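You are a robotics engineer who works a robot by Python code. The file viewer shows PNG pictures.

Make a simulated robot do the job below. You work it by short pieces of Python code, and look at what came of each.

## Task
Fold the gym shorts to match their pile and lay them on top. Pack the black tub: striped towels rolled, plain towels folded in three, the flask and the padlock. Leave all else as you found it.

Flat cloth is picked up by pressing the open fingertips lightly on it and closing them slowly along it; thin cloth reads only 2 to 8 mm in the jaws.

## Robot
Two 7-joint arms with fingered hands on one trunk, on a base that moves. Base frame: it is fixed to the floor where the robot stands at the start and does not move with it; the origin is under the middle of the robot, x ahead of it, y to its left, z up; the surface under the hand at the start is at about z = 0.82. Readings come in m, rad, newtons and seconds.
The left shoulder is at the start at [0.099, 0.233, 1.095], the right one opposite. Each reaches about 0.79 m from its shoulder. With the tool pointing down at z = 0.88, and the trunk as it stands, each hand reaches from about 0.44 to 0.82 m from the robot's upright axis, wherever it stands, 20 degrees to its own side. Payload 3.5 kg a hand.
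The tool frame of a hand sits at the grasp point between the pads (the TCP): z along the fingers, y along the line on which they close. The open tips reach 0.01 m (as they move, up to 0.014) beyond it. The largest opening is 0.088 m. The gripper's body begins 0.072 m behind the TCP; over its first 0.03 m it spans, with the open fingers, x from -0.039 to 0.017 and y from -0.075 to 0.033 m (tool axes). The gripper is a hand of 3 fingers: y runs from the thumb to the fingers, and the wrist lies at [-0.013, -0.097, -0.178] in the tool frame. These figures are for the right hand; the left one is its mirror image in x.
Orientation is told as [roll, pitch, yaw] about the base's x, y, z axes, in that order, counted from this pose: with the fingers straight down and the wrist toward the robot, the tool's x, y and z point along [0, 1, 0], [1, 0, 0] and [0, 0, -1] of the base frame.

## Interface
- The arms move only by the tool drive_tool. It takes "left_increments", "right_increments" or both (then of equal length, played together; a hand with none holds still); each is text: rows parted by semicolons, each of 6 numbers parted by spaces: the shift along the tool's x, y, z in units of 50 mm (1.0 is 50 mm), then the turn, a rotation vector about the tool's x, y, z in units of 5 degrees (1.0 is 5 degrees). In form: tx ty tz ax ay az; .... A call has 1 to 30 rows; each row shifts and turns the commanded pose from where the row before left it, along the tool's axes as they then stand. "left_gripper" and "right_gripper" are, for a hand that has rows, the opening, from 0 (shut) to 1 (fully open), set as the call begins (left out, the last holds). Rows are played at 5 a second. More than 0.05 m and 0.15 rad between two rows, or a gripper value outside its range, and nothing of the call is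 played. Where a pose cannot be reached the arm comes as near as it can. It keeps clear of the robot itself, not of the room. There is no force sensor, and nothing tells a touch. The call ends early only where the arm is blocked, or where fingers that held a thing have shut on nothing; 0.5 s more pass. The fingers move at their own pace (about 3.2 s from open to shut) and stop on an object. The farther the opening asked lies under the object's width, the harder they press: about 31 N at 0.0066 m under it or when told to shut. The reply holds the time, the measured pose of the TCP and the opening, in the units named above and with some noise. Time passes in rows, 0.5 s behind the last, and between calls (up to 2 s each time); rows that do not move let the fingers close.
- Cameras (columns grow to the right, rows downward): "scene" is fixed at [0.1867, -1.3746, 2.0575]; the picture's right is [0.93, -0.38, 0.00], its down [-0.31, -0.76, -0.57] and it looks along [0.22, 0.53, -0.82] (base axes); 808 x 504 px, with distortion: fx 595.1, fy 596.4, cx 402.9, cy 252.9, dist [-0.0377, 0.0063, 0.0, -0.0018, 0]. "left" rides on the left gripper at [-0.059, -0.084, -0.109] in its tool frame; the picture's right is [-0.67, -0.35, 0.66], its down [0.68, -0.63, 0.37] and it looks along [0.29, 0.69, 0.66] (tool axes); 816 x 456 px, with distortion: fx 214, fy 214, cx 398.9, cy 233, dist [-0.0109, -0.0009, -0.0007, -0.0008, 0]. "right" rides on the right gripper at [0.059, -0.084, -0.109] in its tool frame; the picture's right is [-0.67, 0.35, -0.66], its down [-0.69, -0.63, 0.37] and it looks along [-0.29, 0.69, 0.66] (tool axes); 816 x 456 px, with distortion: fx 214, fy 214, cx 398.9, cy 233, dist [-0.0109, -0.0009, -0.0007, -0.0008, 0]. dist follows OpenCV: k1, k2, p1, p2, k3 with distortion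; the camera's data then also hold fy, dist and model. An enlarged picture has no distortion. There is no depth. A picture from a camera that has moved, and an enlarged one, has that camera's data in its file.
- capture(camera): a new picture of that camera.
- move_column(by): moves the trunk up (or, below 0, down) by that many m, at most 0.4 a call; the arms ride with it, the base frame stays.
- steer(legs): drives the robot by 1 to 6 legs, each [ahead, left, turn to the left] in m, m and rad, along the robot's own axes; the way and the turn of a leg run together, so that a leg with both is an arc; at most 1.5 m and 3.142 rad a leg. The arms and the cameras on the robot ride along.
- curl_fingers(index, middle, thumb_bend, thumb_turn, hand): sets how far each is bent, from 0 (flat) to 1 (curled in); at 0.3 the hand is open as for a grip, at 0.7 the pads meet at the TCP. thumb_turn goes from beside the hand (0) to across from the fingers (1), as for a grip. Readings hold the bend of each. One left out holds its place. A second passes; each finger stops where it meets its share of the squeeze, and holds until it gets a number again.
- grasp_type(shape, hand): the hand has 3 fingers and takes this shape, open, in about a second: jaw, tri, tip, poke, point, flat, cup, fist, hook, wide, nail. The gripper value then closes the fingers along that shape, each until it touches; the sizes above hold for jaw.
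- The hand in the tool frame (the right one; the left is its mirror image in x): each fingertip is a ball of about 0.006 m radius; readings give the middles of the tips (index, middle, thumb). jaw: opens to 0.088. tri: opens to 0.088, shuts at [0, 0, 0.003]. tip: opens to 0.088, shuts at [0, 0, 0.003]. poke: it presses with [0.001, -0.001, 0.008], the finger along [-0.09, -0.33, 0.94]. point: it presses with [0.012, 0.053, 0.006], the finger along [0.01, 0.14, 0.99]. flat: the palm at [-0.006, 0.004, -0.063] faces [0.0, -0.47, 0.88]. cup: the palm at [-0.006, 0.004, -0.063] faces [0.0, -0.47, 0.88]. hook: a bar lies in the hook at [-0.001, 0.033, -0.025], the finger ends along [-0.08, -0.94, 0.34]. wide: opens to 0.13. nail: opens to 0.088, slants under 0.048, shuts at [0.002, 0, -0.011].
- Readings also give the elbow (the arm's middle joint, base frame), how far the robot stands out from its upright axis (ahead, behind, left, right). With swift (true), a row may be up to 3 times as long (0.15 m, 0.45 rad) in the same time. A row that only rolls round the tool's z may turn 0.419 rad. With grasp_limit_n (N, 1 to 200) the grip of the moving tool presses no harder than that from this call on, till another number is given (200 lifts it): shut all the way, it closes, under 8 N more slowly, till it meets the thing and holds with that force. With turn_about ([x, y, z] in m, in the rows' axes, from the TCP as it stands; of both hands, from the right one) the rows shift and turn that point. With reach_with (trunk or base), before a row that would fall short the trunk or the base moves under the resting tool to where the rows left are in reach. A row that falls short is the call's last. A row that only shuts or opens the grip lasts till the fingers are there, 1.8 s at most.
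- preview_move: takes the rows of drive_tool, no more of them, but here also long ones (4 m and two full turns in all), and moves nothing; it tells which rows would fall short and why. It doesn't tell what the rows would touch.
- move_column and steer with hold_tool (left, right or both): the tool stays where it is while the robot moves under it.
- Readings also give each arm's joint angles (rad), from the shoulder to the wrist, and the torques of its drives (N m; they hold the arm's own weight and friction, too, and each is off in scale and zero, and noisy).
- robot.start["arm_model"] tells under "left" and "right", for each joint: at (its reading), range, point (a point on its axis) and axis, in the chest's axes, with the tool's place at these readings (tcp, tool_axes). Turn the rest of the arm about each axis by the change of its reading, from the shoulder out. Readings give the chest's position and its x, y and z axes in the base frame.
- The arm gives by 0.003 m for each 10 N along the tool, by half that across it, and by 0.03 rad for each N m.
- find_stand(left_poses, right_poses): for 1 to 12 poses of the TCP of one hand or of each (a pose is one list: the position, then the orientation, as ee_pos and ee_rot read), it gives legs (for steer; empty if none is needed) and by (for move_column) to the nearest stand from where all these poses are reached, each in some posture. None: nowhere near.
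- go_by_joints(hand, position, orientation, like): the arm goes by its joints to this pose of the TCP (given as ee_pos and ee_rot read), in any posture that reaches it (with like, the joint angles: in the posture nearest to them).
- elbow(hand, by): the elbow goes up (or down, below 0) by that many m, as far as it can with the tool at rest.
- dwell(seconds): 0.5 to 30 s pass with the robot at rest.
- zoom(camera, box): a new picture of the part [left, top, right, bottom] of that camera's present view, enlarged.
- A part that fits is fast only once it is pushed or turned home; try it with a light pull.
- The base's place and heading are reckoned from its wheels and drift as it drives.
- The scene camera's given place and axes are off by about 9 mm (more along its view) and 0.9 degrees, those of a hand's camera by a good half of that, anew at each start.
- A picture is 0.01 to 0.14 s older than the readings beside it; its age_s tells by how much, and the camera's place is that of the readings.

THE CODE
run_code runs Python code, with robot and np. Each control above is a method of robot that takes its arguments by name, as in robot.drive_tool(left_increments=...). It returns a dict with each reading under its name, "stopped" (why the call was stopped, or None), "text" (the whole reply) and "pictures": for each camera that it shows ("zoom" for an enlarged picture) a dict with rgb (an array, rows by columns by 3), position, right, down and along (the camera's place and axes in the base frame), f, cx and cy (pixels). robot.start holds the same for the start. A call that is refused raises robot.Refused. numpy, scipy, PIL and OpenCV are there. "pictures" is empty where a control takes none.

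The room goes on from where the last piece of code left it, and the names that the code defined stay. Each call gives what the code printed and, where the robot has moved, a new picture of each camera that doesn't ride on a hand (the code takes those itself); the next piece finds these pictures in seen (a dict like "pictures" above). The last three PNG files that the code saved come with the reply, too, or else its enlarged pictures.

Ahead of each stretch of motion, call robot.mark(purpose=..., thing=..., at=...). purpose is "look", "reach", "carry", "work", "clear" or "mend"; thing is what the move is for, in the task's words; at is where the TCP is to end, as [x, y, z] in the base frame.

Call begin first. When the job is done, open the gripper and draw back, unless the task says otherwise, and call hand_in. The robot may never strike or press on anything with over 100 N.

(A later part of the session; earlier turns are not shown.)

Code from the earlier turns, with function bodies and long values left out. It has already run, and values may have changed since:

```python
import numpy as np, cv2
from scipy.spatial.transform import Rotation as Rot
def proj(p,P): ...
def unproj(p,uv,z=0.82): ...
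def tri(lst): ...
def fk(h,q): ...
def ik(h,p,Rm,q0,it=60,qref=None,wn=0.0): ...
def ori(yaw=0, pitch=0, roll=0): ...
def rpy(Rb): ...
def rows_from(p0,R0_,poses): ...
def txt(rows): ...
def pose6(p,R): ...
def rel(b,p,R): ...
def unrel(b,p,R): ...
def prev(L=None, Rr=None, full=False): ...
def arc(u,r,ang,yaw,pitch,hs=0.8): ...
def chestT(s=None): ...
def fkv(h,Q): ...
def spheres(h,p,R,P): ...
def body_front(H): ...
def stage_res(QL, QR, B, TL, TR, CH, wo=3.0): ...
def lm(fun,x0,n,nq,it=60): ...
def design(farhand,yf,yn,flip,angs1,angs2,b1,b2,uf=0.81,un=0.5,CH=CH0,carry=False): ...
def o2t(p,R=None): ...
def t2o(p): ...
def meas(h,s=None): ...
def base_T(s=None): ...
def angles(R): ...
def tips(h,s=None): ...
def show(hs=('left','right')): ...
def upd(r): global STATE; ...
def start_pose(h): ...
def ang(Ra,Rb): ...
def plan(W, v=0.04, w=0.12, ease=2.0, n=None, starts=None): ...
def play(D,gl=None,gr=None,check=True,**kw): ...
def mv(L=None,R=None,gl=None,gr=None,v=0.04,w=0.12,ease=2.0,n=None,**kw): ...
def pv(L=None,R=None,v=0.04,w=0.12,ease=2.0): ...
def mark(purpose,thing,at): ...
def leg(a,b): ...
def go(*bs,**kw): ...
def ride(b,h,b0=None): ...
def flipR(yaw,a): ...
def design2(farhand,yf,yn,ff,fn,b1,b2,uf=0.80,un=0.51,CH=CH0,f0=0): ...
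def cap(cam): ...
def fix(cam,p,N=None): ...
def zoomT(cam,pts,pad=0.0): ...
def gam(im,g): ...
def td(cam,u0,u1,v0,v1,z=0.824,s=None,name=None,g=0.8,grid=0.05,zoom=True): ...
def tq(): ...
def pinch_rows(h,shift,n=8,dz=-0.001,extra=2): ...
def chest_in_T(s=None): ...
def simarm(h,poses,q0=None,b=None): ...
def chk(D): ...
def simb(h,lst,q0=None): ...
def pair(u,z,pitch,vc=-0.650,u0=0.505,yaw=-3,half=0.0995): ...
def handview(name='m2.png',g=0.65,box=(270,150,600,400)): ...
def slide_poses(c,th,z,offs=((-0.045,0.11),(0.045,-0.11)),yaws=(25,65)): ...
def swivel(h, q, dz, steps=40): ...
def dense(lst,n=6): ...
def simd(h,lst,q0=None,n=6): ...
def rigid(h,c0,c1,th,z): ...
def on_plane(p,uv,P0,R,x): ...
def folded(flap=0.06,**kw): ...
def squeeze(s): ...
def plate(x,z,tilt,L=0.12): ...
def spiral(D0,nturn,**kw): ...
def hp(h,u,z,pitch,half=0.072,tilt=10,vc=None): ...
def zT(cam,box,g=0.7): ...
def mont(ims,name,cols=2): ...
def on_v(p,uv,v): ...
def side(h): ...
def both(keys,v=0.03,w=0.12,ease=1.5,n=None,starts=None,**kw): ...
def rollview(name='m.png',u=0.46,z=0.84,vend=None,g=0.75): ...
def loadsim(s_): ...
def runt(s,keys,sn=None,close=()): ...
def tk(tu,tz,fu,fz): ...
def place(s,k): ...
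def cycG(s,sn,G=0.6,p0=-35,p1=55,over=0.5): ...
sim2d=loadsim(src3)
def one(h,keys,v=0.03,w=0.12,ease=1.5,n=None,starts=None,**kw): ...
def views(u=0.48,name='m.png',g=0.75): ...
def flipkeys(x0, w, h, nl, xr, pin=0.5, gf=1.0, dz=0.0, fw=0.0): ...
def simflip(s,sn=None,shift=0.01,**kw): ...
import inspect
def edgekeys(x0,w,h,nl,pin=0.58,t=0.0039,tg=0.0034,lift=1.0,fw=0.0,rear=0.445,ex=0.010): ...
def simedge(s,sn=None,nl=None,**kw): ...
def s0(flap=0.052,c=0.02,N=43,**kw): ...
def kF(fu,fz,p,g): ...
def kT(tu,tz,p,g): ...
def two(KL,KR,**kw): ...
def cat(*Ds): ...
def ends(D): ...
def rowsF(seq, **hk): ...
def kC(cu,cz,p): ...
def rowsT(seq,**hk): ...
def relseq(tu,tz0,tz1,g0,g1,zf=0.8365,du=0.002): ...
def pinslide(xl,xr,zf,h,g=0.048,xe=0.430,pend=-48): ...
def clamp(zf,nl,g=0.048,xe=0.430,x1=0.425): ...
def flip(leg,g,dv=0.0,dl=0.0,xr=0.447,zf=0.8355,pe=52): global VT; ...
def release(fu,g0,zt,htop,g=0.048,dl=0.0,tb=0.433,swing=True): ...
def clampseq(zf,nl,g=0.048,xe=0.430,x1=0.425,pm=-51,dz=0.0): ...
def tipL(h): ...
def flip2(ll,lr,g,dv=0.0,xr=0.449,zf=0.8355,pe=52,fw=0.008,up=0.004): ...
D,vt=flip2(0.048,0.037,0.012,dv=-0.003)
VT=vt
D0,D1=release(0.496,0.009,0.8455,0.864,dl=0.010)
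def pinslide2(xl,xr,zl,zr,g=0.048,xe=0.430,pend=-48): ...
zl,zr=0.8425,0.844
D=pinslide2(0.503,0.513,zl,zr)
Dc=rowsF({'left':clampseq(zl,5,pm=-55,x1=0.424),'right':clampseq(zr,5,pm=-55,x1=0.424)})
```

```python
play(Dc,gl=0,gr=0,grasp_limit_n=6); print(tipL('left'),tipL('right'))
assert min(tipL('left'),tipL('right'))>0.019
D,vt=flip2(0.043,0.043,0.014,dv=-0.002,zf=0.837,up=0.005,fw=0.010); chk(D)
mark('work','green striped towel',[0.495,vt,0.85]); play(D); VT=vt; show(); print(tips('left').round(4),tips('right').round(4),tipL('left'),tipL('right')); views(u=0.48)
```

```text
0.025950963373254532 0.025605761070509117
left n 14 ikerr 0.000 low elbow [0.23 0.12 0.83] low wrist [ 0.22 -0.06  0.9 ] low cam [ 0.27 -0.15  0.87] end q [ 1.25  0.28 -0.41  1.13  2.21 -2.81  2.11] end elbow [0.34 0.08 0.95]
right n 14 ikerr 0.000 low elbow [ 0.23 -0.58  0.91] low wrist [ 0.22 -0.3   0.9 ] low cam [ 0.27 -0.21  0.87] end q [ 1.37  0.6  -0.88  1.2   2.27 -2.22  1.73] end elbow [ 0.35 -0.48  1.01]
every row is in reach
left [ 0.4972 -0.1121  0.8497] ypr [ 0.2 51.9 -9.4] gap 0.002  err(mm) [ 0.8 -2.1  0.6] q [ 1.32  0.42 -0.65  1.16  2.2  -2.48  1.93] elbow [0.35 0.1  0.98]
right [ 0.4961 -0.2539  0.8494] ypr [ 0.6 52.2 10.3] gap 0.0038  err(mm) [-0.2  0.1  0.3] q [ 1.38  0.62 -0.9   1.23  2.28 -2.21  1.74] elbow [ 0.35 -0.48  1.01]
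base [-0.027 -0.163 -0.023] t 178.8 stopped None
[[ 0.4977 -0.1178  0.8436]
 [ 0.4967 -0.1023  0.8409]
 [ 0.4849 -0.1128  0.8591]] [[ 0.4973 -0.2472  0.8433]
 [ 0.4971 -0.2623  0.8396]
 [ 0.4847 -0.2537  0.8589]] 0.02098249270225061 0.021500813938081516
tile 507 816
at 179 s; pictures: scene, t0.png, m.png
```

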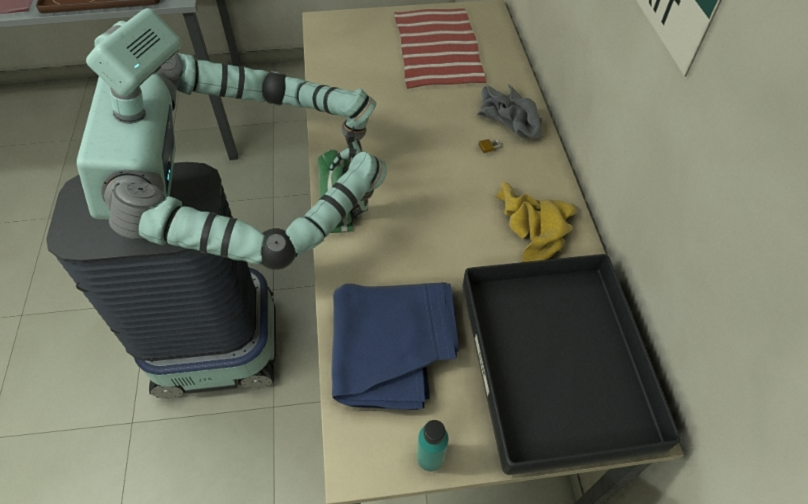

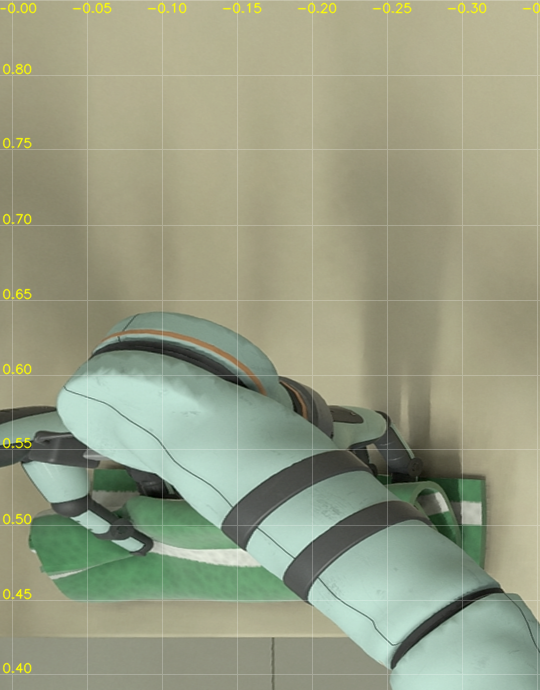

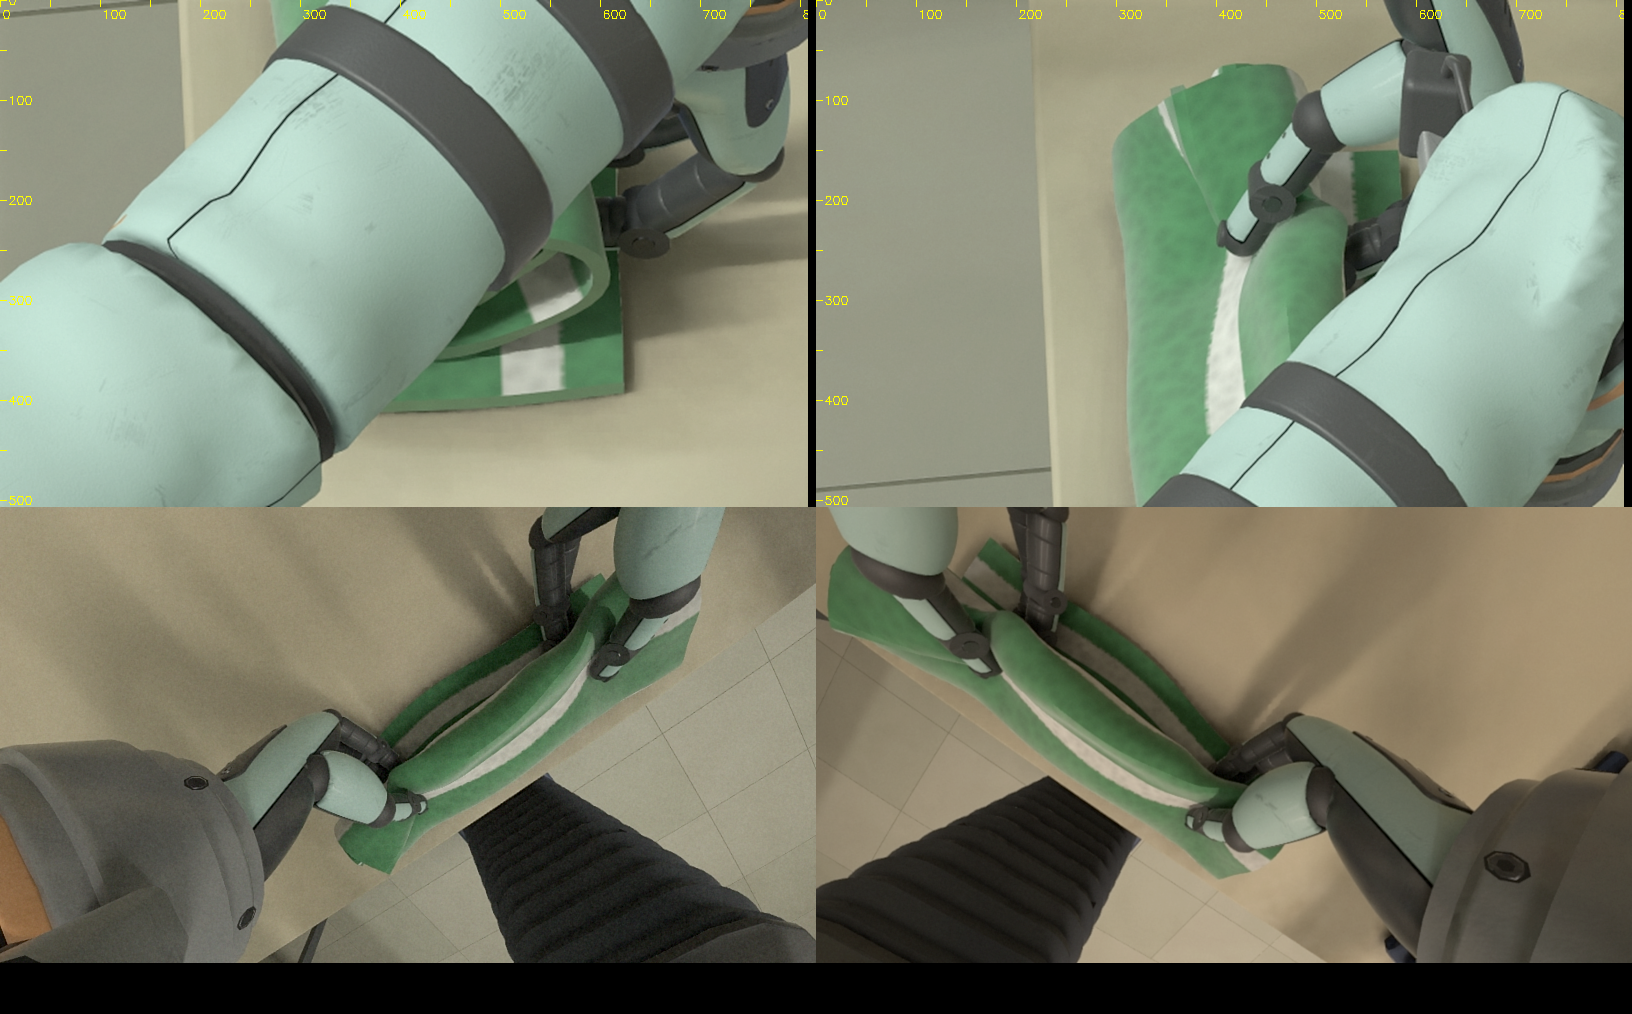

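```python
def relrows(tu,zt,g0,g,p=52,zf=0.8375):
    n=int(np.ceil((g-g0)/0.0055)); seq=[]
    for k in range(1,n+1):
        gk=min(g,g0+0.0055*k); L=gk+0.012; p=max(p-8.2,np.degrees(np.arcsin(min(0.95,(zt-zf)/L))))
        seq.append((tu+0.001*min(3,k),max(zt,zf+L*np.sin(np.radians(p))),p,gk))
    return seq
D0=both([kF(0.502,0.8375,36,0.0095)],v=0.02,w=0.145,ease=0.5)
seq=relrows(sim2d.fromF(0.502,0.8375,36,0.0095)[0],0.8478,0.0075,0.052,p=36); print(np.round(seq,4))
D1=rowsT({'left':seq,'right':seq})
VR=-0.172
D2=plan({'left':[hp('left',0.515,0.885,8),(np.array([0.50,-0.04,0.935]),ori(0,0,-10)),(np.array([0.48,0.05,0.96]),ori(0,-5,-10))],
         'right':[hp('right',0.515,0.885,8),(np.array([0.503,-0.225,0.902]),ori(0,0,6)),(np.array([0.490,VR,0.90]),ori(0,-6,0))]},v=0.03,w=0.12,ease=1.5,starts=ends(D1))
chk(cat(D0,D1,D2))
mark('work','green striped towel',[0.515,VT,0.845]); play(D0); play(D1,gl=0.052/0.088,gr=0.052/0.088)
mark('reach','green striped towel',[0.49,VR,0.90]); play(D2,gr=1.0); show(); views(u=0.49)
```

```text
[[ 0.4856  0.8492 27.8     0.013 ]
 [ 0.4866  0.8478 19.7371  0.0185]
 [ 0.4876  0.8478 16.6253  0.024 ]
 [ 0.4876  0.8478 14.3706  0.0295]
 [ 0.4876  0.8478 12.6591  0.035 ]
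 [ 0.4876  0.8478 11.3143  0.0405]
 [ 0.4876  0.8478 10.2292  0.046 ]
 [ 0.4876  0.8478  9.3349  0.0515]
 [ 0.4876  0.8478  9.2613  0.052 ]]
left n 21 ikerr 0.000 low elbow [0.3  0.14 0.9 ] low wrist [ 0.45 -0.07  1.03] low cam [ 0.46 -0.15  0.98] end q [ 0.82  0.79 -0.08  2.24  1.6  -2.26  1.64] end elbow [0.25 0.26 0.92]
right n 21 ikerr 0.000 low elbow [ 0.31 -0.53  0.96] low wrist [ 0.45 -0.3   1.03] low cam [ 0.46 -0.21  0.98] end q [ 1.36  0.55 -0.98  1.97  1.35 -2.24  2.19] end elbow [ 0.35 -0.46  0.99]
every row is in reach
left [0.4809 0.0498 0.9602] ypr [ -0.3  -5.2 -10.1] gap 0.0505  err(mm) [ 0.9 -0.2  0.2] q [ 0.82  0.81 -0.08  2.24  1.6  -2.25  1.64] elbow [0.25 0.26 0.92]
right [ 0.4901 -0.1715  0.8999] ypr [ 0.4 -6.1 -0.2] gap 0.0879  err(mm) [ 0.1  0.5 -0.1] q [ 1.36  0.55 -0.97  1.98  1.36 -2.26  2.19] elbow [ 0.35 -0.46  0.99]
base [-0.027 -0.163 -0.017] t 184.4 stopped None
tile 507 816
at 184 s; pictures: scene, t0.png, m.png
```

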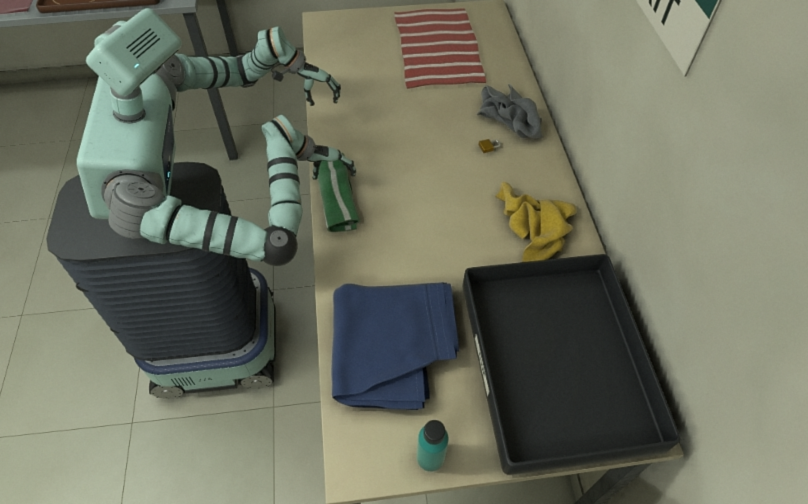

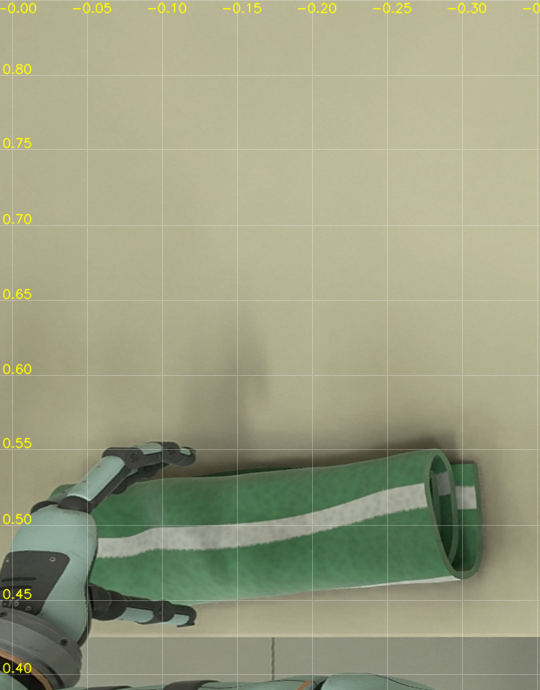

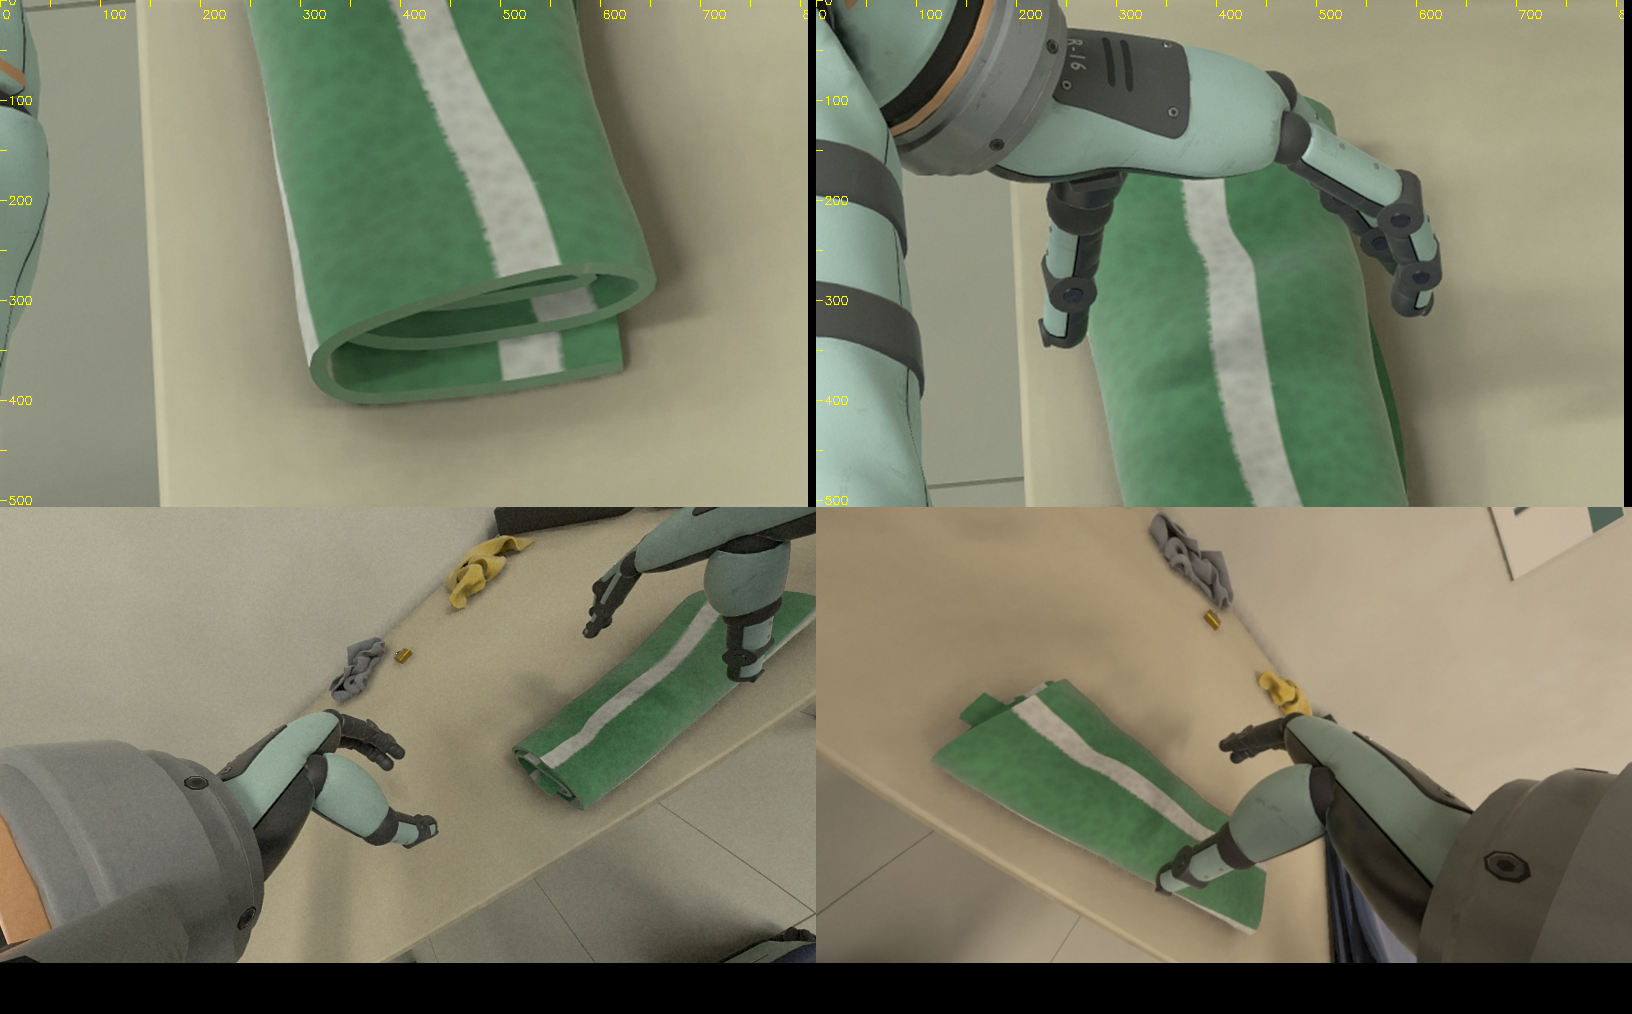

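```python
ZL,a=zT('left',[495,220,605,315],0.7); ZR,b=zT('right',[100,160,270,275],0.7)
p=cap('scene'); c=proj(p,[0.51,-0.30,0.84])[0]
ZS,c_=zT('scene',[int(c[0]-30),int(c[1]-20),int(c[0]+30),int(c[1]+16)],0.7)
mont([a,b,c_],'m.png'); print(a.shape,b.shape,c_.shape)
```

```text
tile 507 816
(453, 816, 3) (453, 816, 3) (507, 808, 3)
at 184 s; pictures: m.png
```

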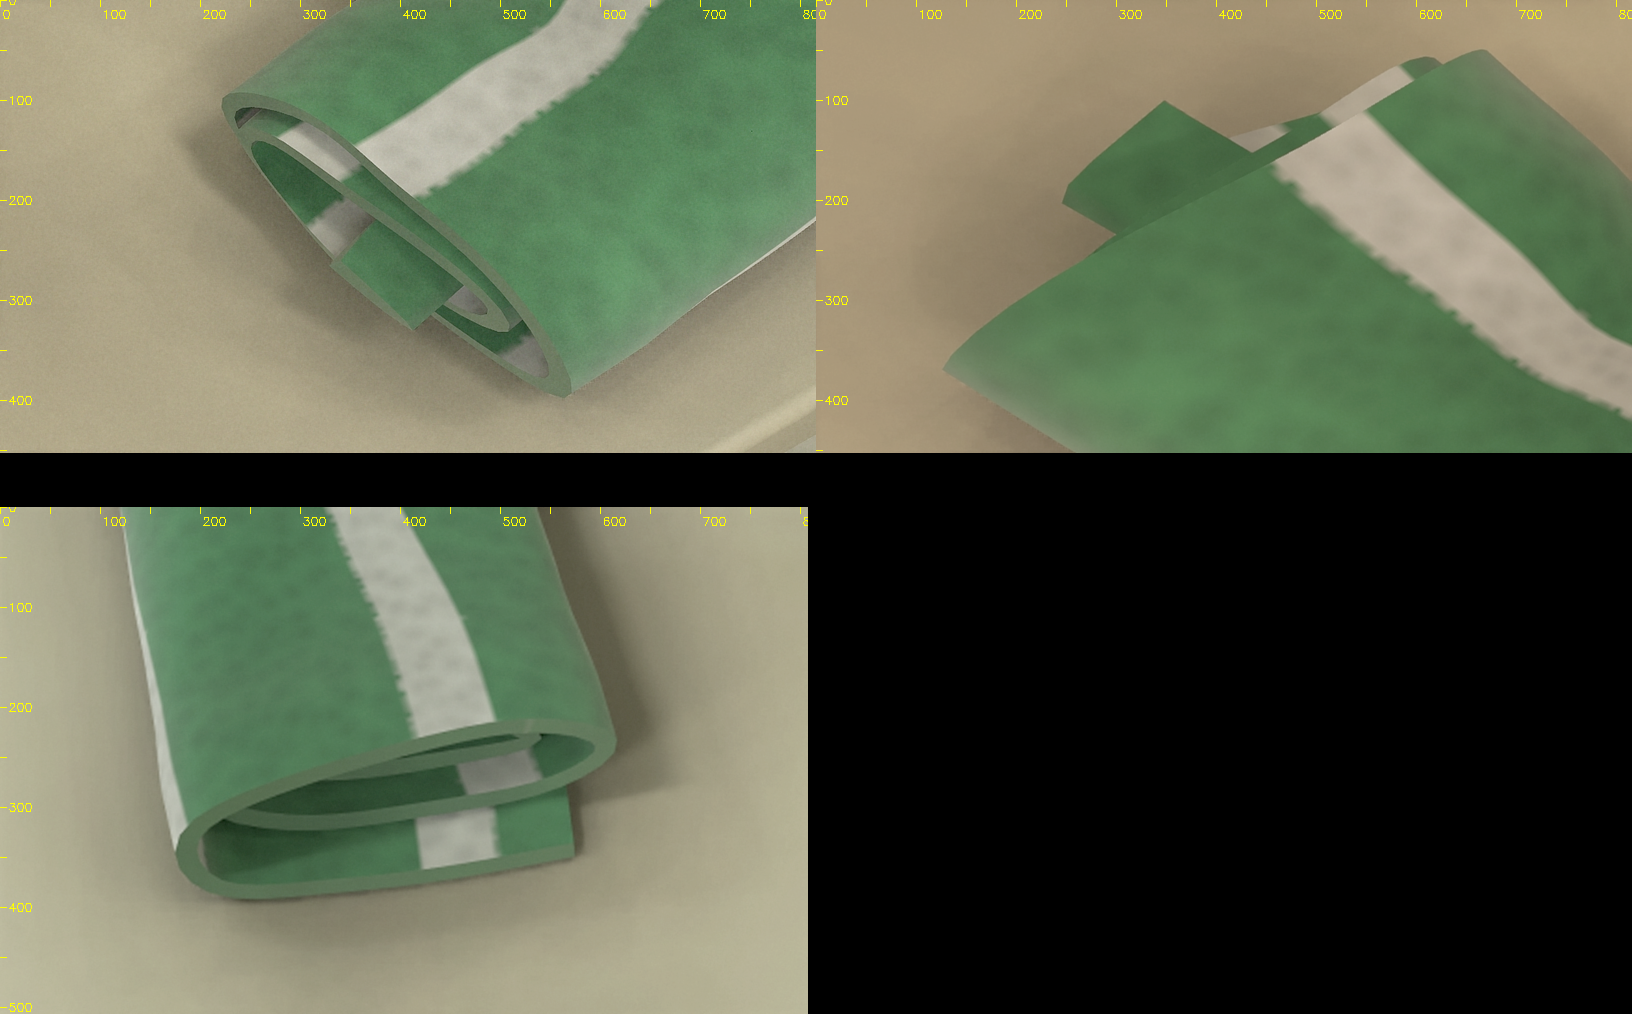

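```python
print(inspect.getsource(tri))
print(tri(ZL,[355,146],ZR,[550,110])); print(tri(ZL,[415,196],ZR,[457,160])); print(tri(ZL,[331,265],ZR,[348,100]))
print(on_v(ZL,[[222,100],[570,392],[300,108],[460,232]],-0.042).round(3))
print(unproj(ZS,[[575,347],[250,392]],0.8225).round(3), on_v(ZS,[[177,345],[616,235],[520,212],[350,252]],-0.30).round(3))
```

```text
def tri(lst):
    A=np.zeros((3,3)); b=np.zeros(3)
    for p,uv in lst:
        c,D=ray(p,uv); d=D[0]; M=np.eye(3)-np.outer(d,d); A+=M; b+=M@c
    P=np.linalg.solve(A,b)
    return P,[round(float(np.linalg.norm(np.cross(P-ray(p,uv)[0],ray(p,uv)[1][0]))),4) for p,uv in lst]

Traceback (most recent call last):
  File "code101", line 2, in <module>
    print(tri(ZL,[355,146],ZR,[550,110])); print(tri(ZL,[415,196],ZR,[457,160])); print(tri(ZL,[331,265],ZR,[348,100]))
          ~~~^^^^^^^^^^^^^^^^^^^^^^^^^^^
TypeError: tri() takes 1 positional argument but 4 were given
at 184 s; pictures: none, as the robot has not moved
```

```python
for a_,b_ in (([355,146],[550,110]),([415,196],[457,160]),([331,265],[348,100])): print(tri([(ZL,a_),(ZR,b_)]))
print(on_v(ZL,[[222,100],[570,392],[300,108],[460,232]],-0.042).round(3))
print(unproj(ZS,[[575,347],[250,392]],0.8225).round(3), on_v(ZS,[[177,345],[616,235],[520,212],[350,252]],-0.30).round(3))
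```

```text
(array([ 0.4882, -0.0533,  0.8634]), [0.0007, 0.0007])
(array([ 0.4742, -0.0536,  0.8612]), [0.0006, 0.0006])
(array([ 0.4768, -0.035 ,  0.8496]), [0.0006, 0.0006])
[[ 0.512 -0.042  0.866]
 [ 0.431 -0.042  0.87 ]
 [ 0.482 -0.042  0.9  ]
 [ 0.449 -0.042  0.902]]
[[ 0.541 -0.304  0.822]
 [ 0.477 -0.307  0.822]] [[ 0.464 -0.3    0.83 ]
 [ 0.551 -0.3    0.852]
 [ 0.533 -0.3    0.861]
 [ 0.5   -0.3    0.854]]
at 184 s; pictures: none, as the robot has not moved
```

```python
def armpts(h,q,b=None):
    pc,Rc_=chest_in_T()
    if b is not None: pc,Rc_=unrel(b,*rel(base_T(),pc,Rc_))
    _,_,P,_=fk(h,q); return P@Rc_.T+pc
FL=np.array([0.644,-0.917])
def flaskclear(h,q,b):
    P=armpts(h,q,b); S=np.vstack([np.linspace(P[1],P[3],12),np.linspace(P[3],P[5],12)])
    d=np.hypot(np.maximum(0,np.linalg.norm(S[:,:2]-FL,axis=1)-0.029),np.maximum(0,S[:,2]-0.995)); return d.min()-0.05
def simpath(h,lst,q0=None,n=6,start=None):
    q=q0; DL=dense([start or (base_T(),*meas(h))]+list(lst),n)[1:]; fc=9
    for i,(b,p,R) in enumerate(DL):
        o=simarm(h,[(np.array(p),R)],q,b)[0]; q=o[0]; fc=min(fc,flaskclear(h,q,b))
        if i%n==n-1: print(h[0],np.round(p,2),q.round(2),'err %.3f'%o[1],'elbow',o[2].round(2),'wrist',o[3].round(2),'flask %.2f'%fc); fc=9
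    return q
b0=base_T(); b1=(-0.03,-0.85,5); b2=(0.15,-1.04,45)
c0=(np.array([0.50,-0.33,1.12]),ori(10,-5,0))
c1=unrel(b1,*rel(b0,*c0)); c2=unrel(b2,*rel(b0,*c0))
print(c1[0],c2[0])
path=[(b0,np.array([0.493,-0.175,0.836]),ori(6,-6,0)),(b0,np.array([0.493,-0.19,0.97]),ori(6,-6,0)),(b0,*c0),(b1,*c1),(b2,*c2),(b2,np.array([0.85,-0.80,1.08]),ori(80,0,0)),(b2,np.array([0.94,-0.82,0.93]),ori(90,0,0)),(b2,np.array([0.94,-0.91,0.845]),ori(90,0,0))]
simpath('right',path); print(prev(None,path))
```

```text
[ 0.5091 -0.9699  1.12  ] [ 0.64   -0.7853  1.12  ]
r [ 0.49 -0.18  0.84] [ 1.22  0.57 -1.04  1.95  1.07 -1.94  1.93] err 0.000 elbow [ 0.33 -0.48  0.96] wrist [ 0.38 -0.2   1.  ] flask 0.46
r [ 0.49 -0.19  0.97] [ 1.46  0.66 -0.86  2.02  1.54 -2.22  2.05] err 0.000 elbow [ 0.36 -0.48  1.04] wrist [ 0.38 -0.21  1.14] flask 0.44
r [ 0.5  -0.33  1.12] [ 1.55  1.06 -0.51  1.94  2.01 -2.23  1.67] err 0.000 elbow [ 0.31 -0.58  1.12] wrist [ 0.39 -0.36  1.29] flask 0.41
r [ 0.51 -0.97  1.12] [ 1.55  1.06 -0.51  1.94  2.01 -2.23  1.67] err 0.000 elbow [ 0.34 -1.23  1.12] wrist [ 0.4  -1.01  1.29] flask 0.32
r [ 0.64 -0.79  1.12] [ 1.55  1.06 -0.51  1.94  2.01 -2.23  1.67] err 0.000 elbow [ 0.68 -1.09  1.12] wrist [ 0.59 -0.88  1.29] flask 0.14
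r [ 0.85 -0.8   1.08] [ 1.5   0.85 -0.1   0.97  1.79 -2.14  0.3 ] err 0.000 elbow [ 0.67 -1.05  1.09] wrist [ 0.85 -0.9   1.26] flask 0.09
r [ 0.94 -0.82  0.93] [ 1.6   0.76  0.28  0.14  1.18 -1.68 -0.71] err 0.018 elbow [ 0.67 -1.03  1.11] wrist [ 0.94 -0.93  1.11] flask 0.08
r [ 0.94 -0.91  0.84] [ 1.45  0.83  0.77  0.06  0.81 -1.65 -0.95] err 0.001 elbow [ 0.68 -1.08  1.07] wrist [ 0.95 -1.01  1.02] flask 0.08
right hand would fall short: row 7, 8 (row 7: the arm is stretched; short by 0.037 m and 0.035 rad; another posture of the arm reaches the last pose; with reach_with the robot looks for a place from which the rows are in reach)
at 184 s; pictures: scene
```

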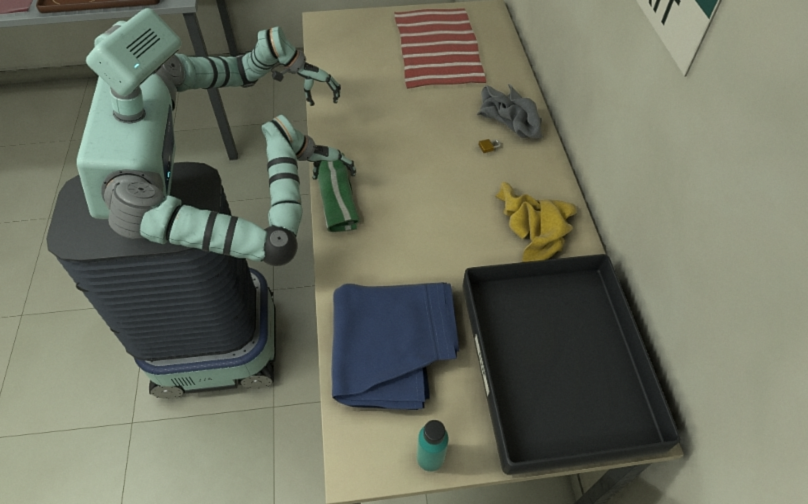

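```python
TL=-18
def RR(yaw,pitch=0): return Rot.from_euler('z',yaw,degrees=True).as_matrix()@Rot.from_euler('y',pitch,degrees=True).as_matrix()@ori(0,0,TL)
b1=(-0.02,-0.80,8); b2=(0.155,-1.03,48)
c0=(np.array([0.51,-0.33,1.11]),RR(12,-5))
c1=unrel(b1,*rel(b0,*c0)); c2=unrel(b2,*rel(b0,*c0))
path=[(b0,np.array([0.492,-0.168,0.836]),RR(6,-6)),(b0,np.array([0.493,-0.19,0.97]),RR(6,-6)),(b0,*c0),(b1,*c1),(b2,*c2),(b2,np.array([0.85,-0.80,1.06]),RR(80,-5)),(b2,np.array([0.945,-0.82,0.94]),RR(90,-5)),(b2,np.array([0.945,-0.91,0.845]),RR(90,-5))]
simpath('right',path); print(prev(None,path)); print(body_front(48))
```

```text
r [ 0.49 -0.17  0.84] [ 1.37  0.42 -1.17  1.8   1.25 -2.32  2.08] err 0.000 elbow [ 0.35 -0.42  0.98] wrist [ 0.37 -0.14  1.  ] flask 0.47
r [ 0.49 -0.19  0.97] [ 1.61  0.56 -1.02  1.91  1.76 -2.59  2.24] err 0.000 elbow [ 0.37 -0.44  1.07] wrist [ 0.37 -0.16  1.13] flask 0.48
r [ 0.51 -0.33  1.11] [ 1.61  0.93 -0.6   1.94  2.03 -2.59  1.77] err 0.000 elbow [ 0.33 -0.54  1.11] wrist [ 0.39 -0.31  1.27] flask 0.42
r [ 0.53 -0.89  1.11] [ 1.61  0.93 -0.6   1.94  2.03 -2.59  1.77] err 0.000 elbow [ 0.39 -1.13  1.11] wrist [ 0.41 -0.89  1.27] flask 0.25
r [ 0.64 -0.74  1.11] [ 1.61  0.93 -0.6   1.94  2.03 -2.59  1.77] err 0.000 elbow [ 0.68 -1.02  1.11] wrist [ 0.54 -0.82  1.27] flask 0.09
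r [ 0.85 -0.8   1.06] [ 1.2   0.71  0.25  1.49  1.47 -2.26  0.28] err 0.000 elbow [ 0.67 -1.03  0.99] wrist [ 0.79 -0.9   1.22] flask 0.02
r [ 0.94 -0.82  0.94] [ 1.13  0.71  0.38  1.    1.3  -1.8  -0.52] err 0.000 elbow [ 0.67 -1.04  0.98] wrist [ 0.9  -0.93  1.1 ] flask 0.03
r [ 0.94 -0.91  0.84] [ 0.82  0.71  0.53  1.14  1.38 -1.75 -0.69] err 0.000 elbow [ 0.64 -1.1   0.91] wrist [ 0.9  -1.02  1.01] flask 0.05
every row is in reach
0.23637109928477595
at 184 s; pictures: scene
```

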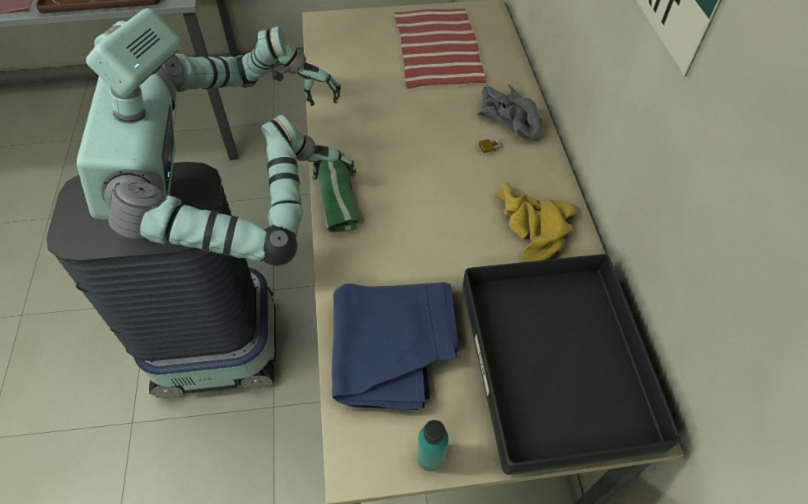

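```python
b1=(-0.02,-0.90,8); b2=(0.175,-1.15,52)
c1=unrel(b1,*rel(b0,*c0)); c2=unrel(b2,*rel(b0,*c0))
path=[(b0,np.array([0.492,-0.168,0.836]),RR(6,-6)),(b0,np.array([0.493,-0.19,0.97]),RR(6,-6)),(b0,*c0),(b1,*c1),(b2,*c2),(b2,np.array([0.85,-0.83,1.06]),RR(82,-5)),(b2,np.array([0.945,-0.83,0.94]),RR(90,-5)),(b2,np.array([0.945,-0.91,0.845]),RR(90,-5))]
q=simpath('right',path); print(prev(None,path))
path2=path[:5]+[(b2,np.array([0.85,-0.78,1.06]),RR(82,-5)),(b2,np.array([0.945,-0.76,0.94]),RR(90,-5)),(b2,np.array([0.945,-0.83,0.845]),RR(90,-5))]
simpath('right',path2); print(prev(None,path2))
```

```text
r [ 0.49 -0.17  0.84] [ 1.37  0.42 -1.17  1.8   1.25 -2.32  2.08] err 0.000 elbow [ 0.35 -0.42  0.98] wrist [ 0.37 -0.14  1.  ] flask 0.47
r [ 0.49 -0.19  0.97] [ 1.61  0.56 -1.02  1.91  1.76 -2.59  2.24] err 0.000 elbow [ 0.37 -0.44  1.07] wrist [ 0.37 -0.16  1.13] flask 0.48
r [ 0.51 -0.33  1.11] [ 1.61  0.93 -0.6   1.94  2.03 -2.59  1.77] err 0.000 elbow [ 0.33 -0.54  1.11] wrist [ 0.39 -0.31  1.27] flask 0.42
r [ 0.53 -0.99  1.11] [ 1.61  0.93 -0.6   1.94  2.03 -2.59  1.77] err 0.000 elbow [ 0.39 -1.23  1.11] wrist [ 0.41 -0.99  1.27] flask 0.29
r [ 0.64 -0.83  1.11] [ 1.61  0.93 -0.6   1.94  2.03 -2.59  1.77] err 0.000 elbow [ 0.7  -1.1   1.11] wrist [ 0.55 -0.91  1.27] flask 0.14
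r [ 0.85 -0.83  1.06] [ 1.27  0.69  0.13  1.38  1.35 -2.11  0.26] err 0.000 elbow [ 0.68 -1.09  1.01] wrist [ 0.79 -0.93  1.22] flask 0.08
r [ 0.95 -0.83  0.94] [ 1.24  0.7   0.2   0.86  1.2  -1.59 -0.48] err 0.000 elbow [ 0.68 -1.1   1.  ] wrist [ 0.9  -0.94  1.1 ] flask 0.09
r [ 0.95 -0.91  0.84] [ 0.88  0.7   0.31  1.1   1.29 -1.55 -0.57] err 0.000 elbow [ 0.67 -1.17  0.92] wrist [ 0.9  -1.02  1.01] flask 0.10
every row is in reach
r [ 0.49 -0.17  0.84] [ 1.37  0.42 -1.17  1.8   1.25 -2.32  2.08] err 0.000 elbow [ 0.35 -0.42  0.98] wrist [ 0.37 -0.14  1.  ] flask 0.47
r [ 0.49 -0.19  0.97] [ 1.61  0.56 -1.02  1.91  1.76 -2.59  2.24] err 0.000 elbow [ 0.37 -0.44  1.07] wrist [ 0.37 -0.16  1.13] flask 0.48
r [ 0.51 -0.33  1.11] [ 1.61  0.93 -0.6   1.94  2.03 -2.59  1.77] err 0.000 elbow [ 0.33 -0.54  1.11] wrist [ 0.39 -0.31  1.27] flask 0.42
r [ 0.53 -0.99  1.11] [ 1.61  0.93 -0.6   1.94  2.03 -2.59  1.77] err 0.000 elbow [ 0.39 -1.23  1.11] wrist [ 0.41 -0.99  1.27] flask 0.29
r [ 0.64 -0.83  1.11] [ 1.61  0.93 -0.6   1.94  2.03 -2.59  1.77] err 0.000 elbow [ 0.7  -1.1   1.11] wrist [ 0.55 -0.91  1.27] flask 0.14
r [ 0.85 -0.78  1.06] [ 1.39  0.66  0.02  1.19  1.23 -1.94  0.18] err 0.000 elbow [ 0.67 -1.07  1.03] wrist [ 0.79 -0.88  1.22] flask 0.06
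r [ 0.95 -0.76  0.94] [ 1.62  0.65  0.02  0.19  1.11 -1.2  -0.79] err 0.003 elbow [ 0.66 -1.04  1.1 ] wrist [ 0.9  -0.87  1.1 ] flask 0.07
r [ 0.95 -0.83  0.84] [ 1.49  0.7   0.03  0.06  1.28 -1.14 -1.06] err 0.020 elbow [ 0.68 -1.06  1.07] wrist [ 0.93 -0.93  1.01] flask 0.08
right hand would fall short: row 7 (row 7: the arm is stretched; short by 0.004 m and 0.0 rad; another posture of the arm reaches the last pose; with reach_with the robot looks for a place from which the rows are in reach)
at 184 s; pictures: scene
```

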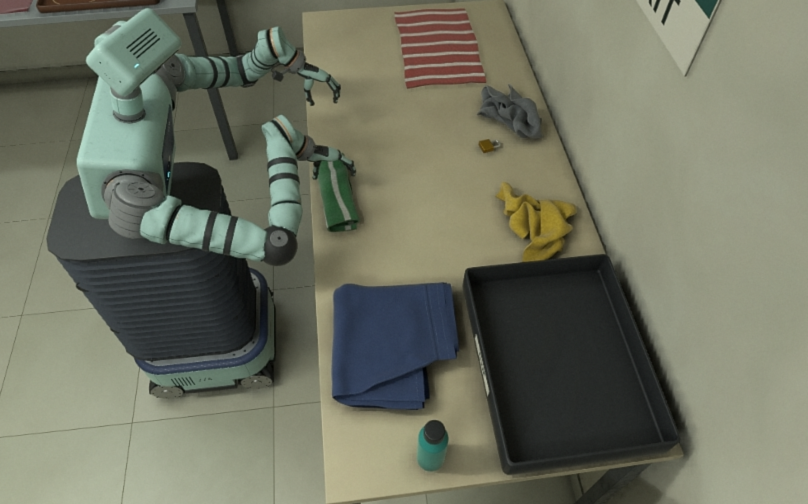

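```python
mark('reach','green striped towel',[0.493,-0.170,0.838])
upd(robot.grasp_type(shape='wide',hand='right'))
D=plan({'right':[(np.array([0.493,-0.170,0.872]),RR(6,-6)),(np.array([0.493,-0.170,0.8375]),RR(6,-6))]},v=0.014,w=0.12,ease=1.2); chk(D)
play(D,gr=0.80); show(); print(tips('right').round(4)); views(u=0.49)
```

```text
right n 7 ikerr 0.000 low elbow [ 0.35 -0.43  0.98] low wrist [ 0.37 -0.14  1.  ] low cam [ 0.39 -0.09  0.91] end q [ 1.37  0.43 -1.18  1.81  1.26 -2.31  2.08] end elbow [ 0.35 -0.43  0.98]
every row is in reach
left [0.4809 0.0499 0.9602] ypr [ -0.3  -5.2 -10.1] gap 0.0505  err(mm) [ 0.9 -0.1  0.2] q [ 0.82  0.81 -0.08  2.24  1.6  -2.25  1.64] elbow [0.25 0.26 0.92]
right [ 0.4934 -0.1693  0.8385] ypr [  6.2  -6.  -18. ] gap 0.1035  err(mm) [0.4 0.7 1. ] q [ 1.38  0.43 -1.18  1.81  1.28 -2.33  2.1 ] elbow [ 0.35 -0.43  0.98]
base [-0.027 -0.163 -0.023] t 187.7 stopped None
[[ 0.5492 -0.1582  0.845 ]
 [ 0.5517 -0.1714  0.8478]
 [ 0.4356 -0.1748  0.8352]]
tile 507 816
at 188 s; pictures: scene, t0.png, m.png
```

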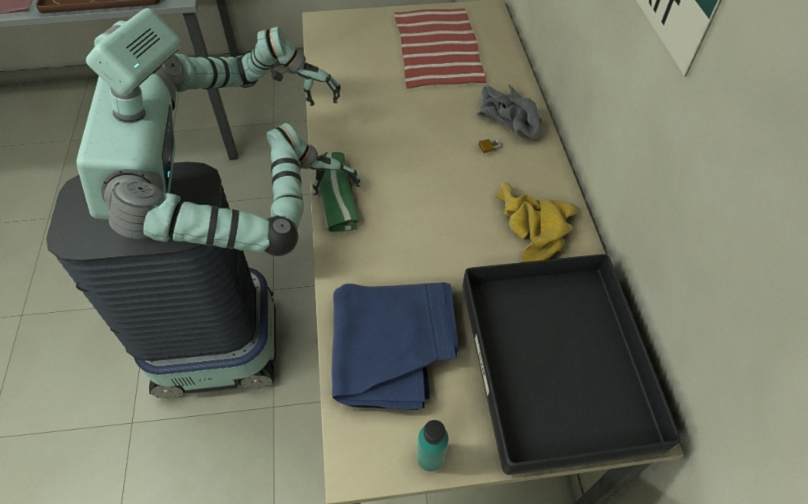

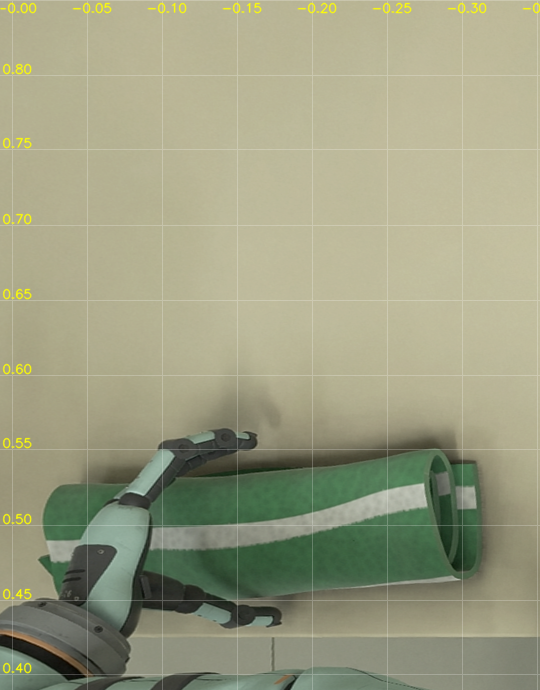

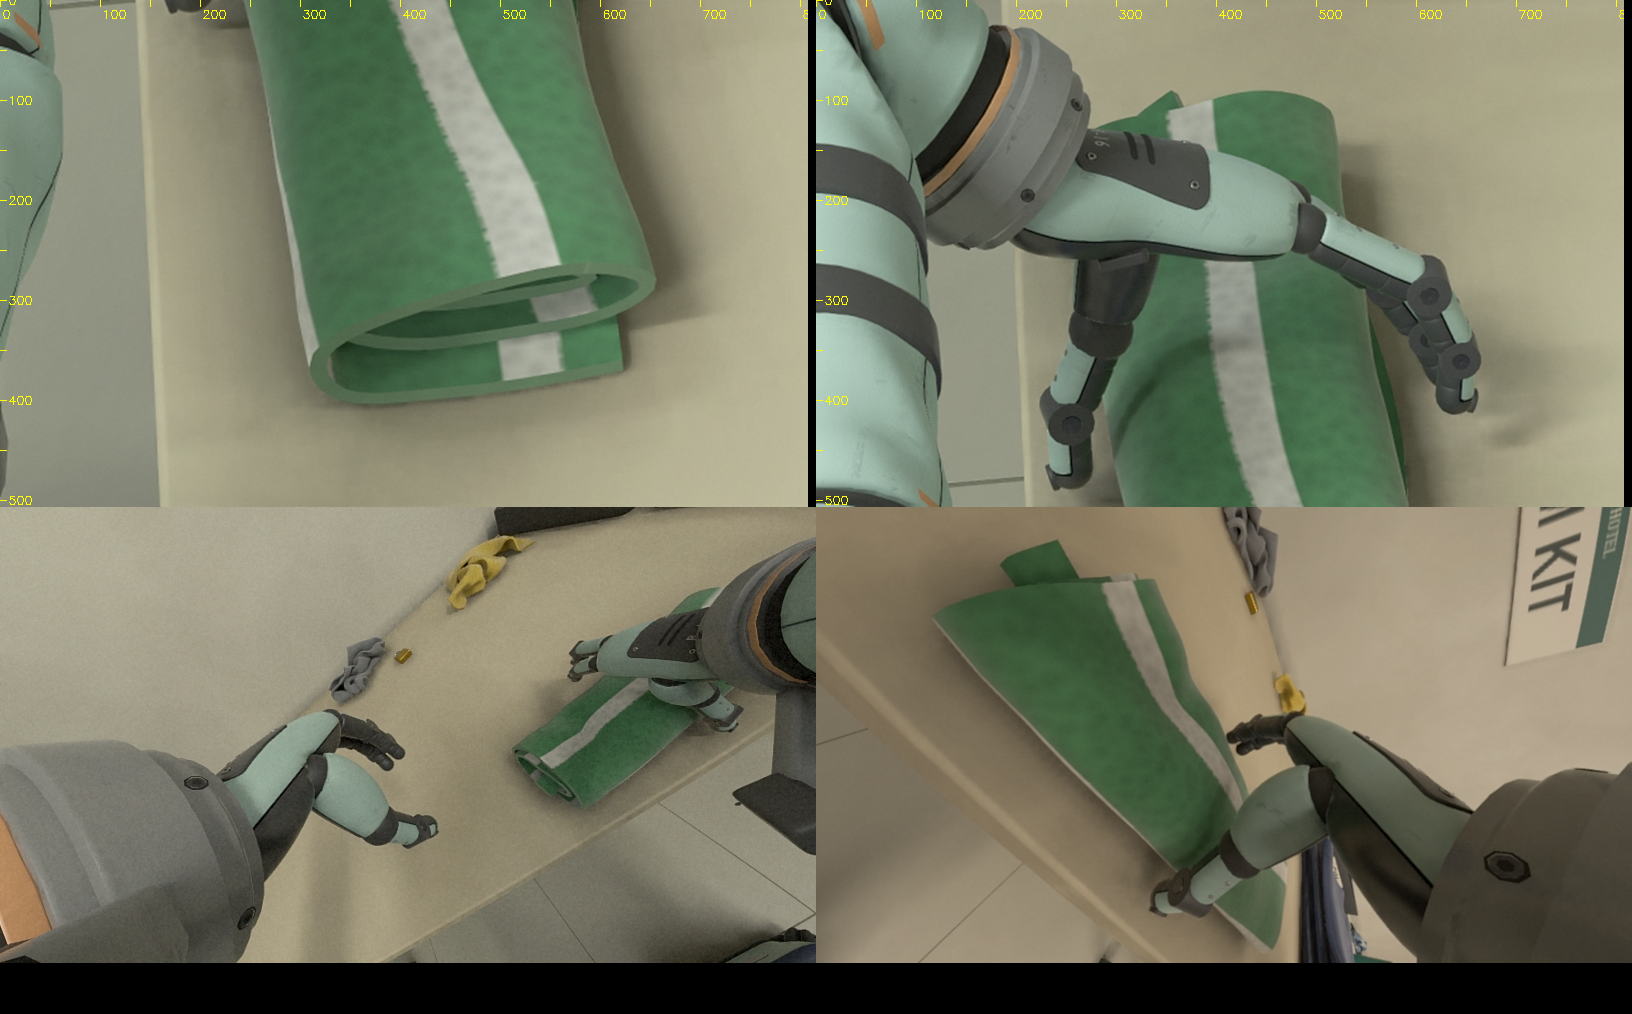

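```python
D=plan({'right':[(np.array([0.493,-0.170,0.8385]),RR(6,-3))]},n=12)
play(D,gr=0.038/0.13,grasp_limit_n=6); show(); print(tips('right').round(4)); views(u=0.49)
```

```text
left [0.4809 0.0499 0.9602] ypr [ -0.3  -5.2 -10.1] gap 0.0505  err(mm) [ 0.9 -0.1  0.2] q [ 0.82  0.81 -0.08  2.24  1.6  -2.25  1.64] elbow [0.25 0.26 0.92]
right [ 0.4929 -0.1692  0.8393] ypr [  6.2  -3.2 -18.2] gap 0.029  err(mm) [-0.1  0.8  0.8] q [ 1.39  0.43 -1.16  1.79  1.33 -2.33  2.07] elbow [ 0.35 -0.42  0.98]
base [-0.027 -0.163 -0.023] t 190.3 stopped None
[[ 0.5089 -0.1636  0.8358]
 [ 0.5099 -0.1767  0.8407]
 [ 0.4686 -0.1719  0.8361]]
tile 507 816
at 190 s; pictures: scene, t0.png, m.png
```

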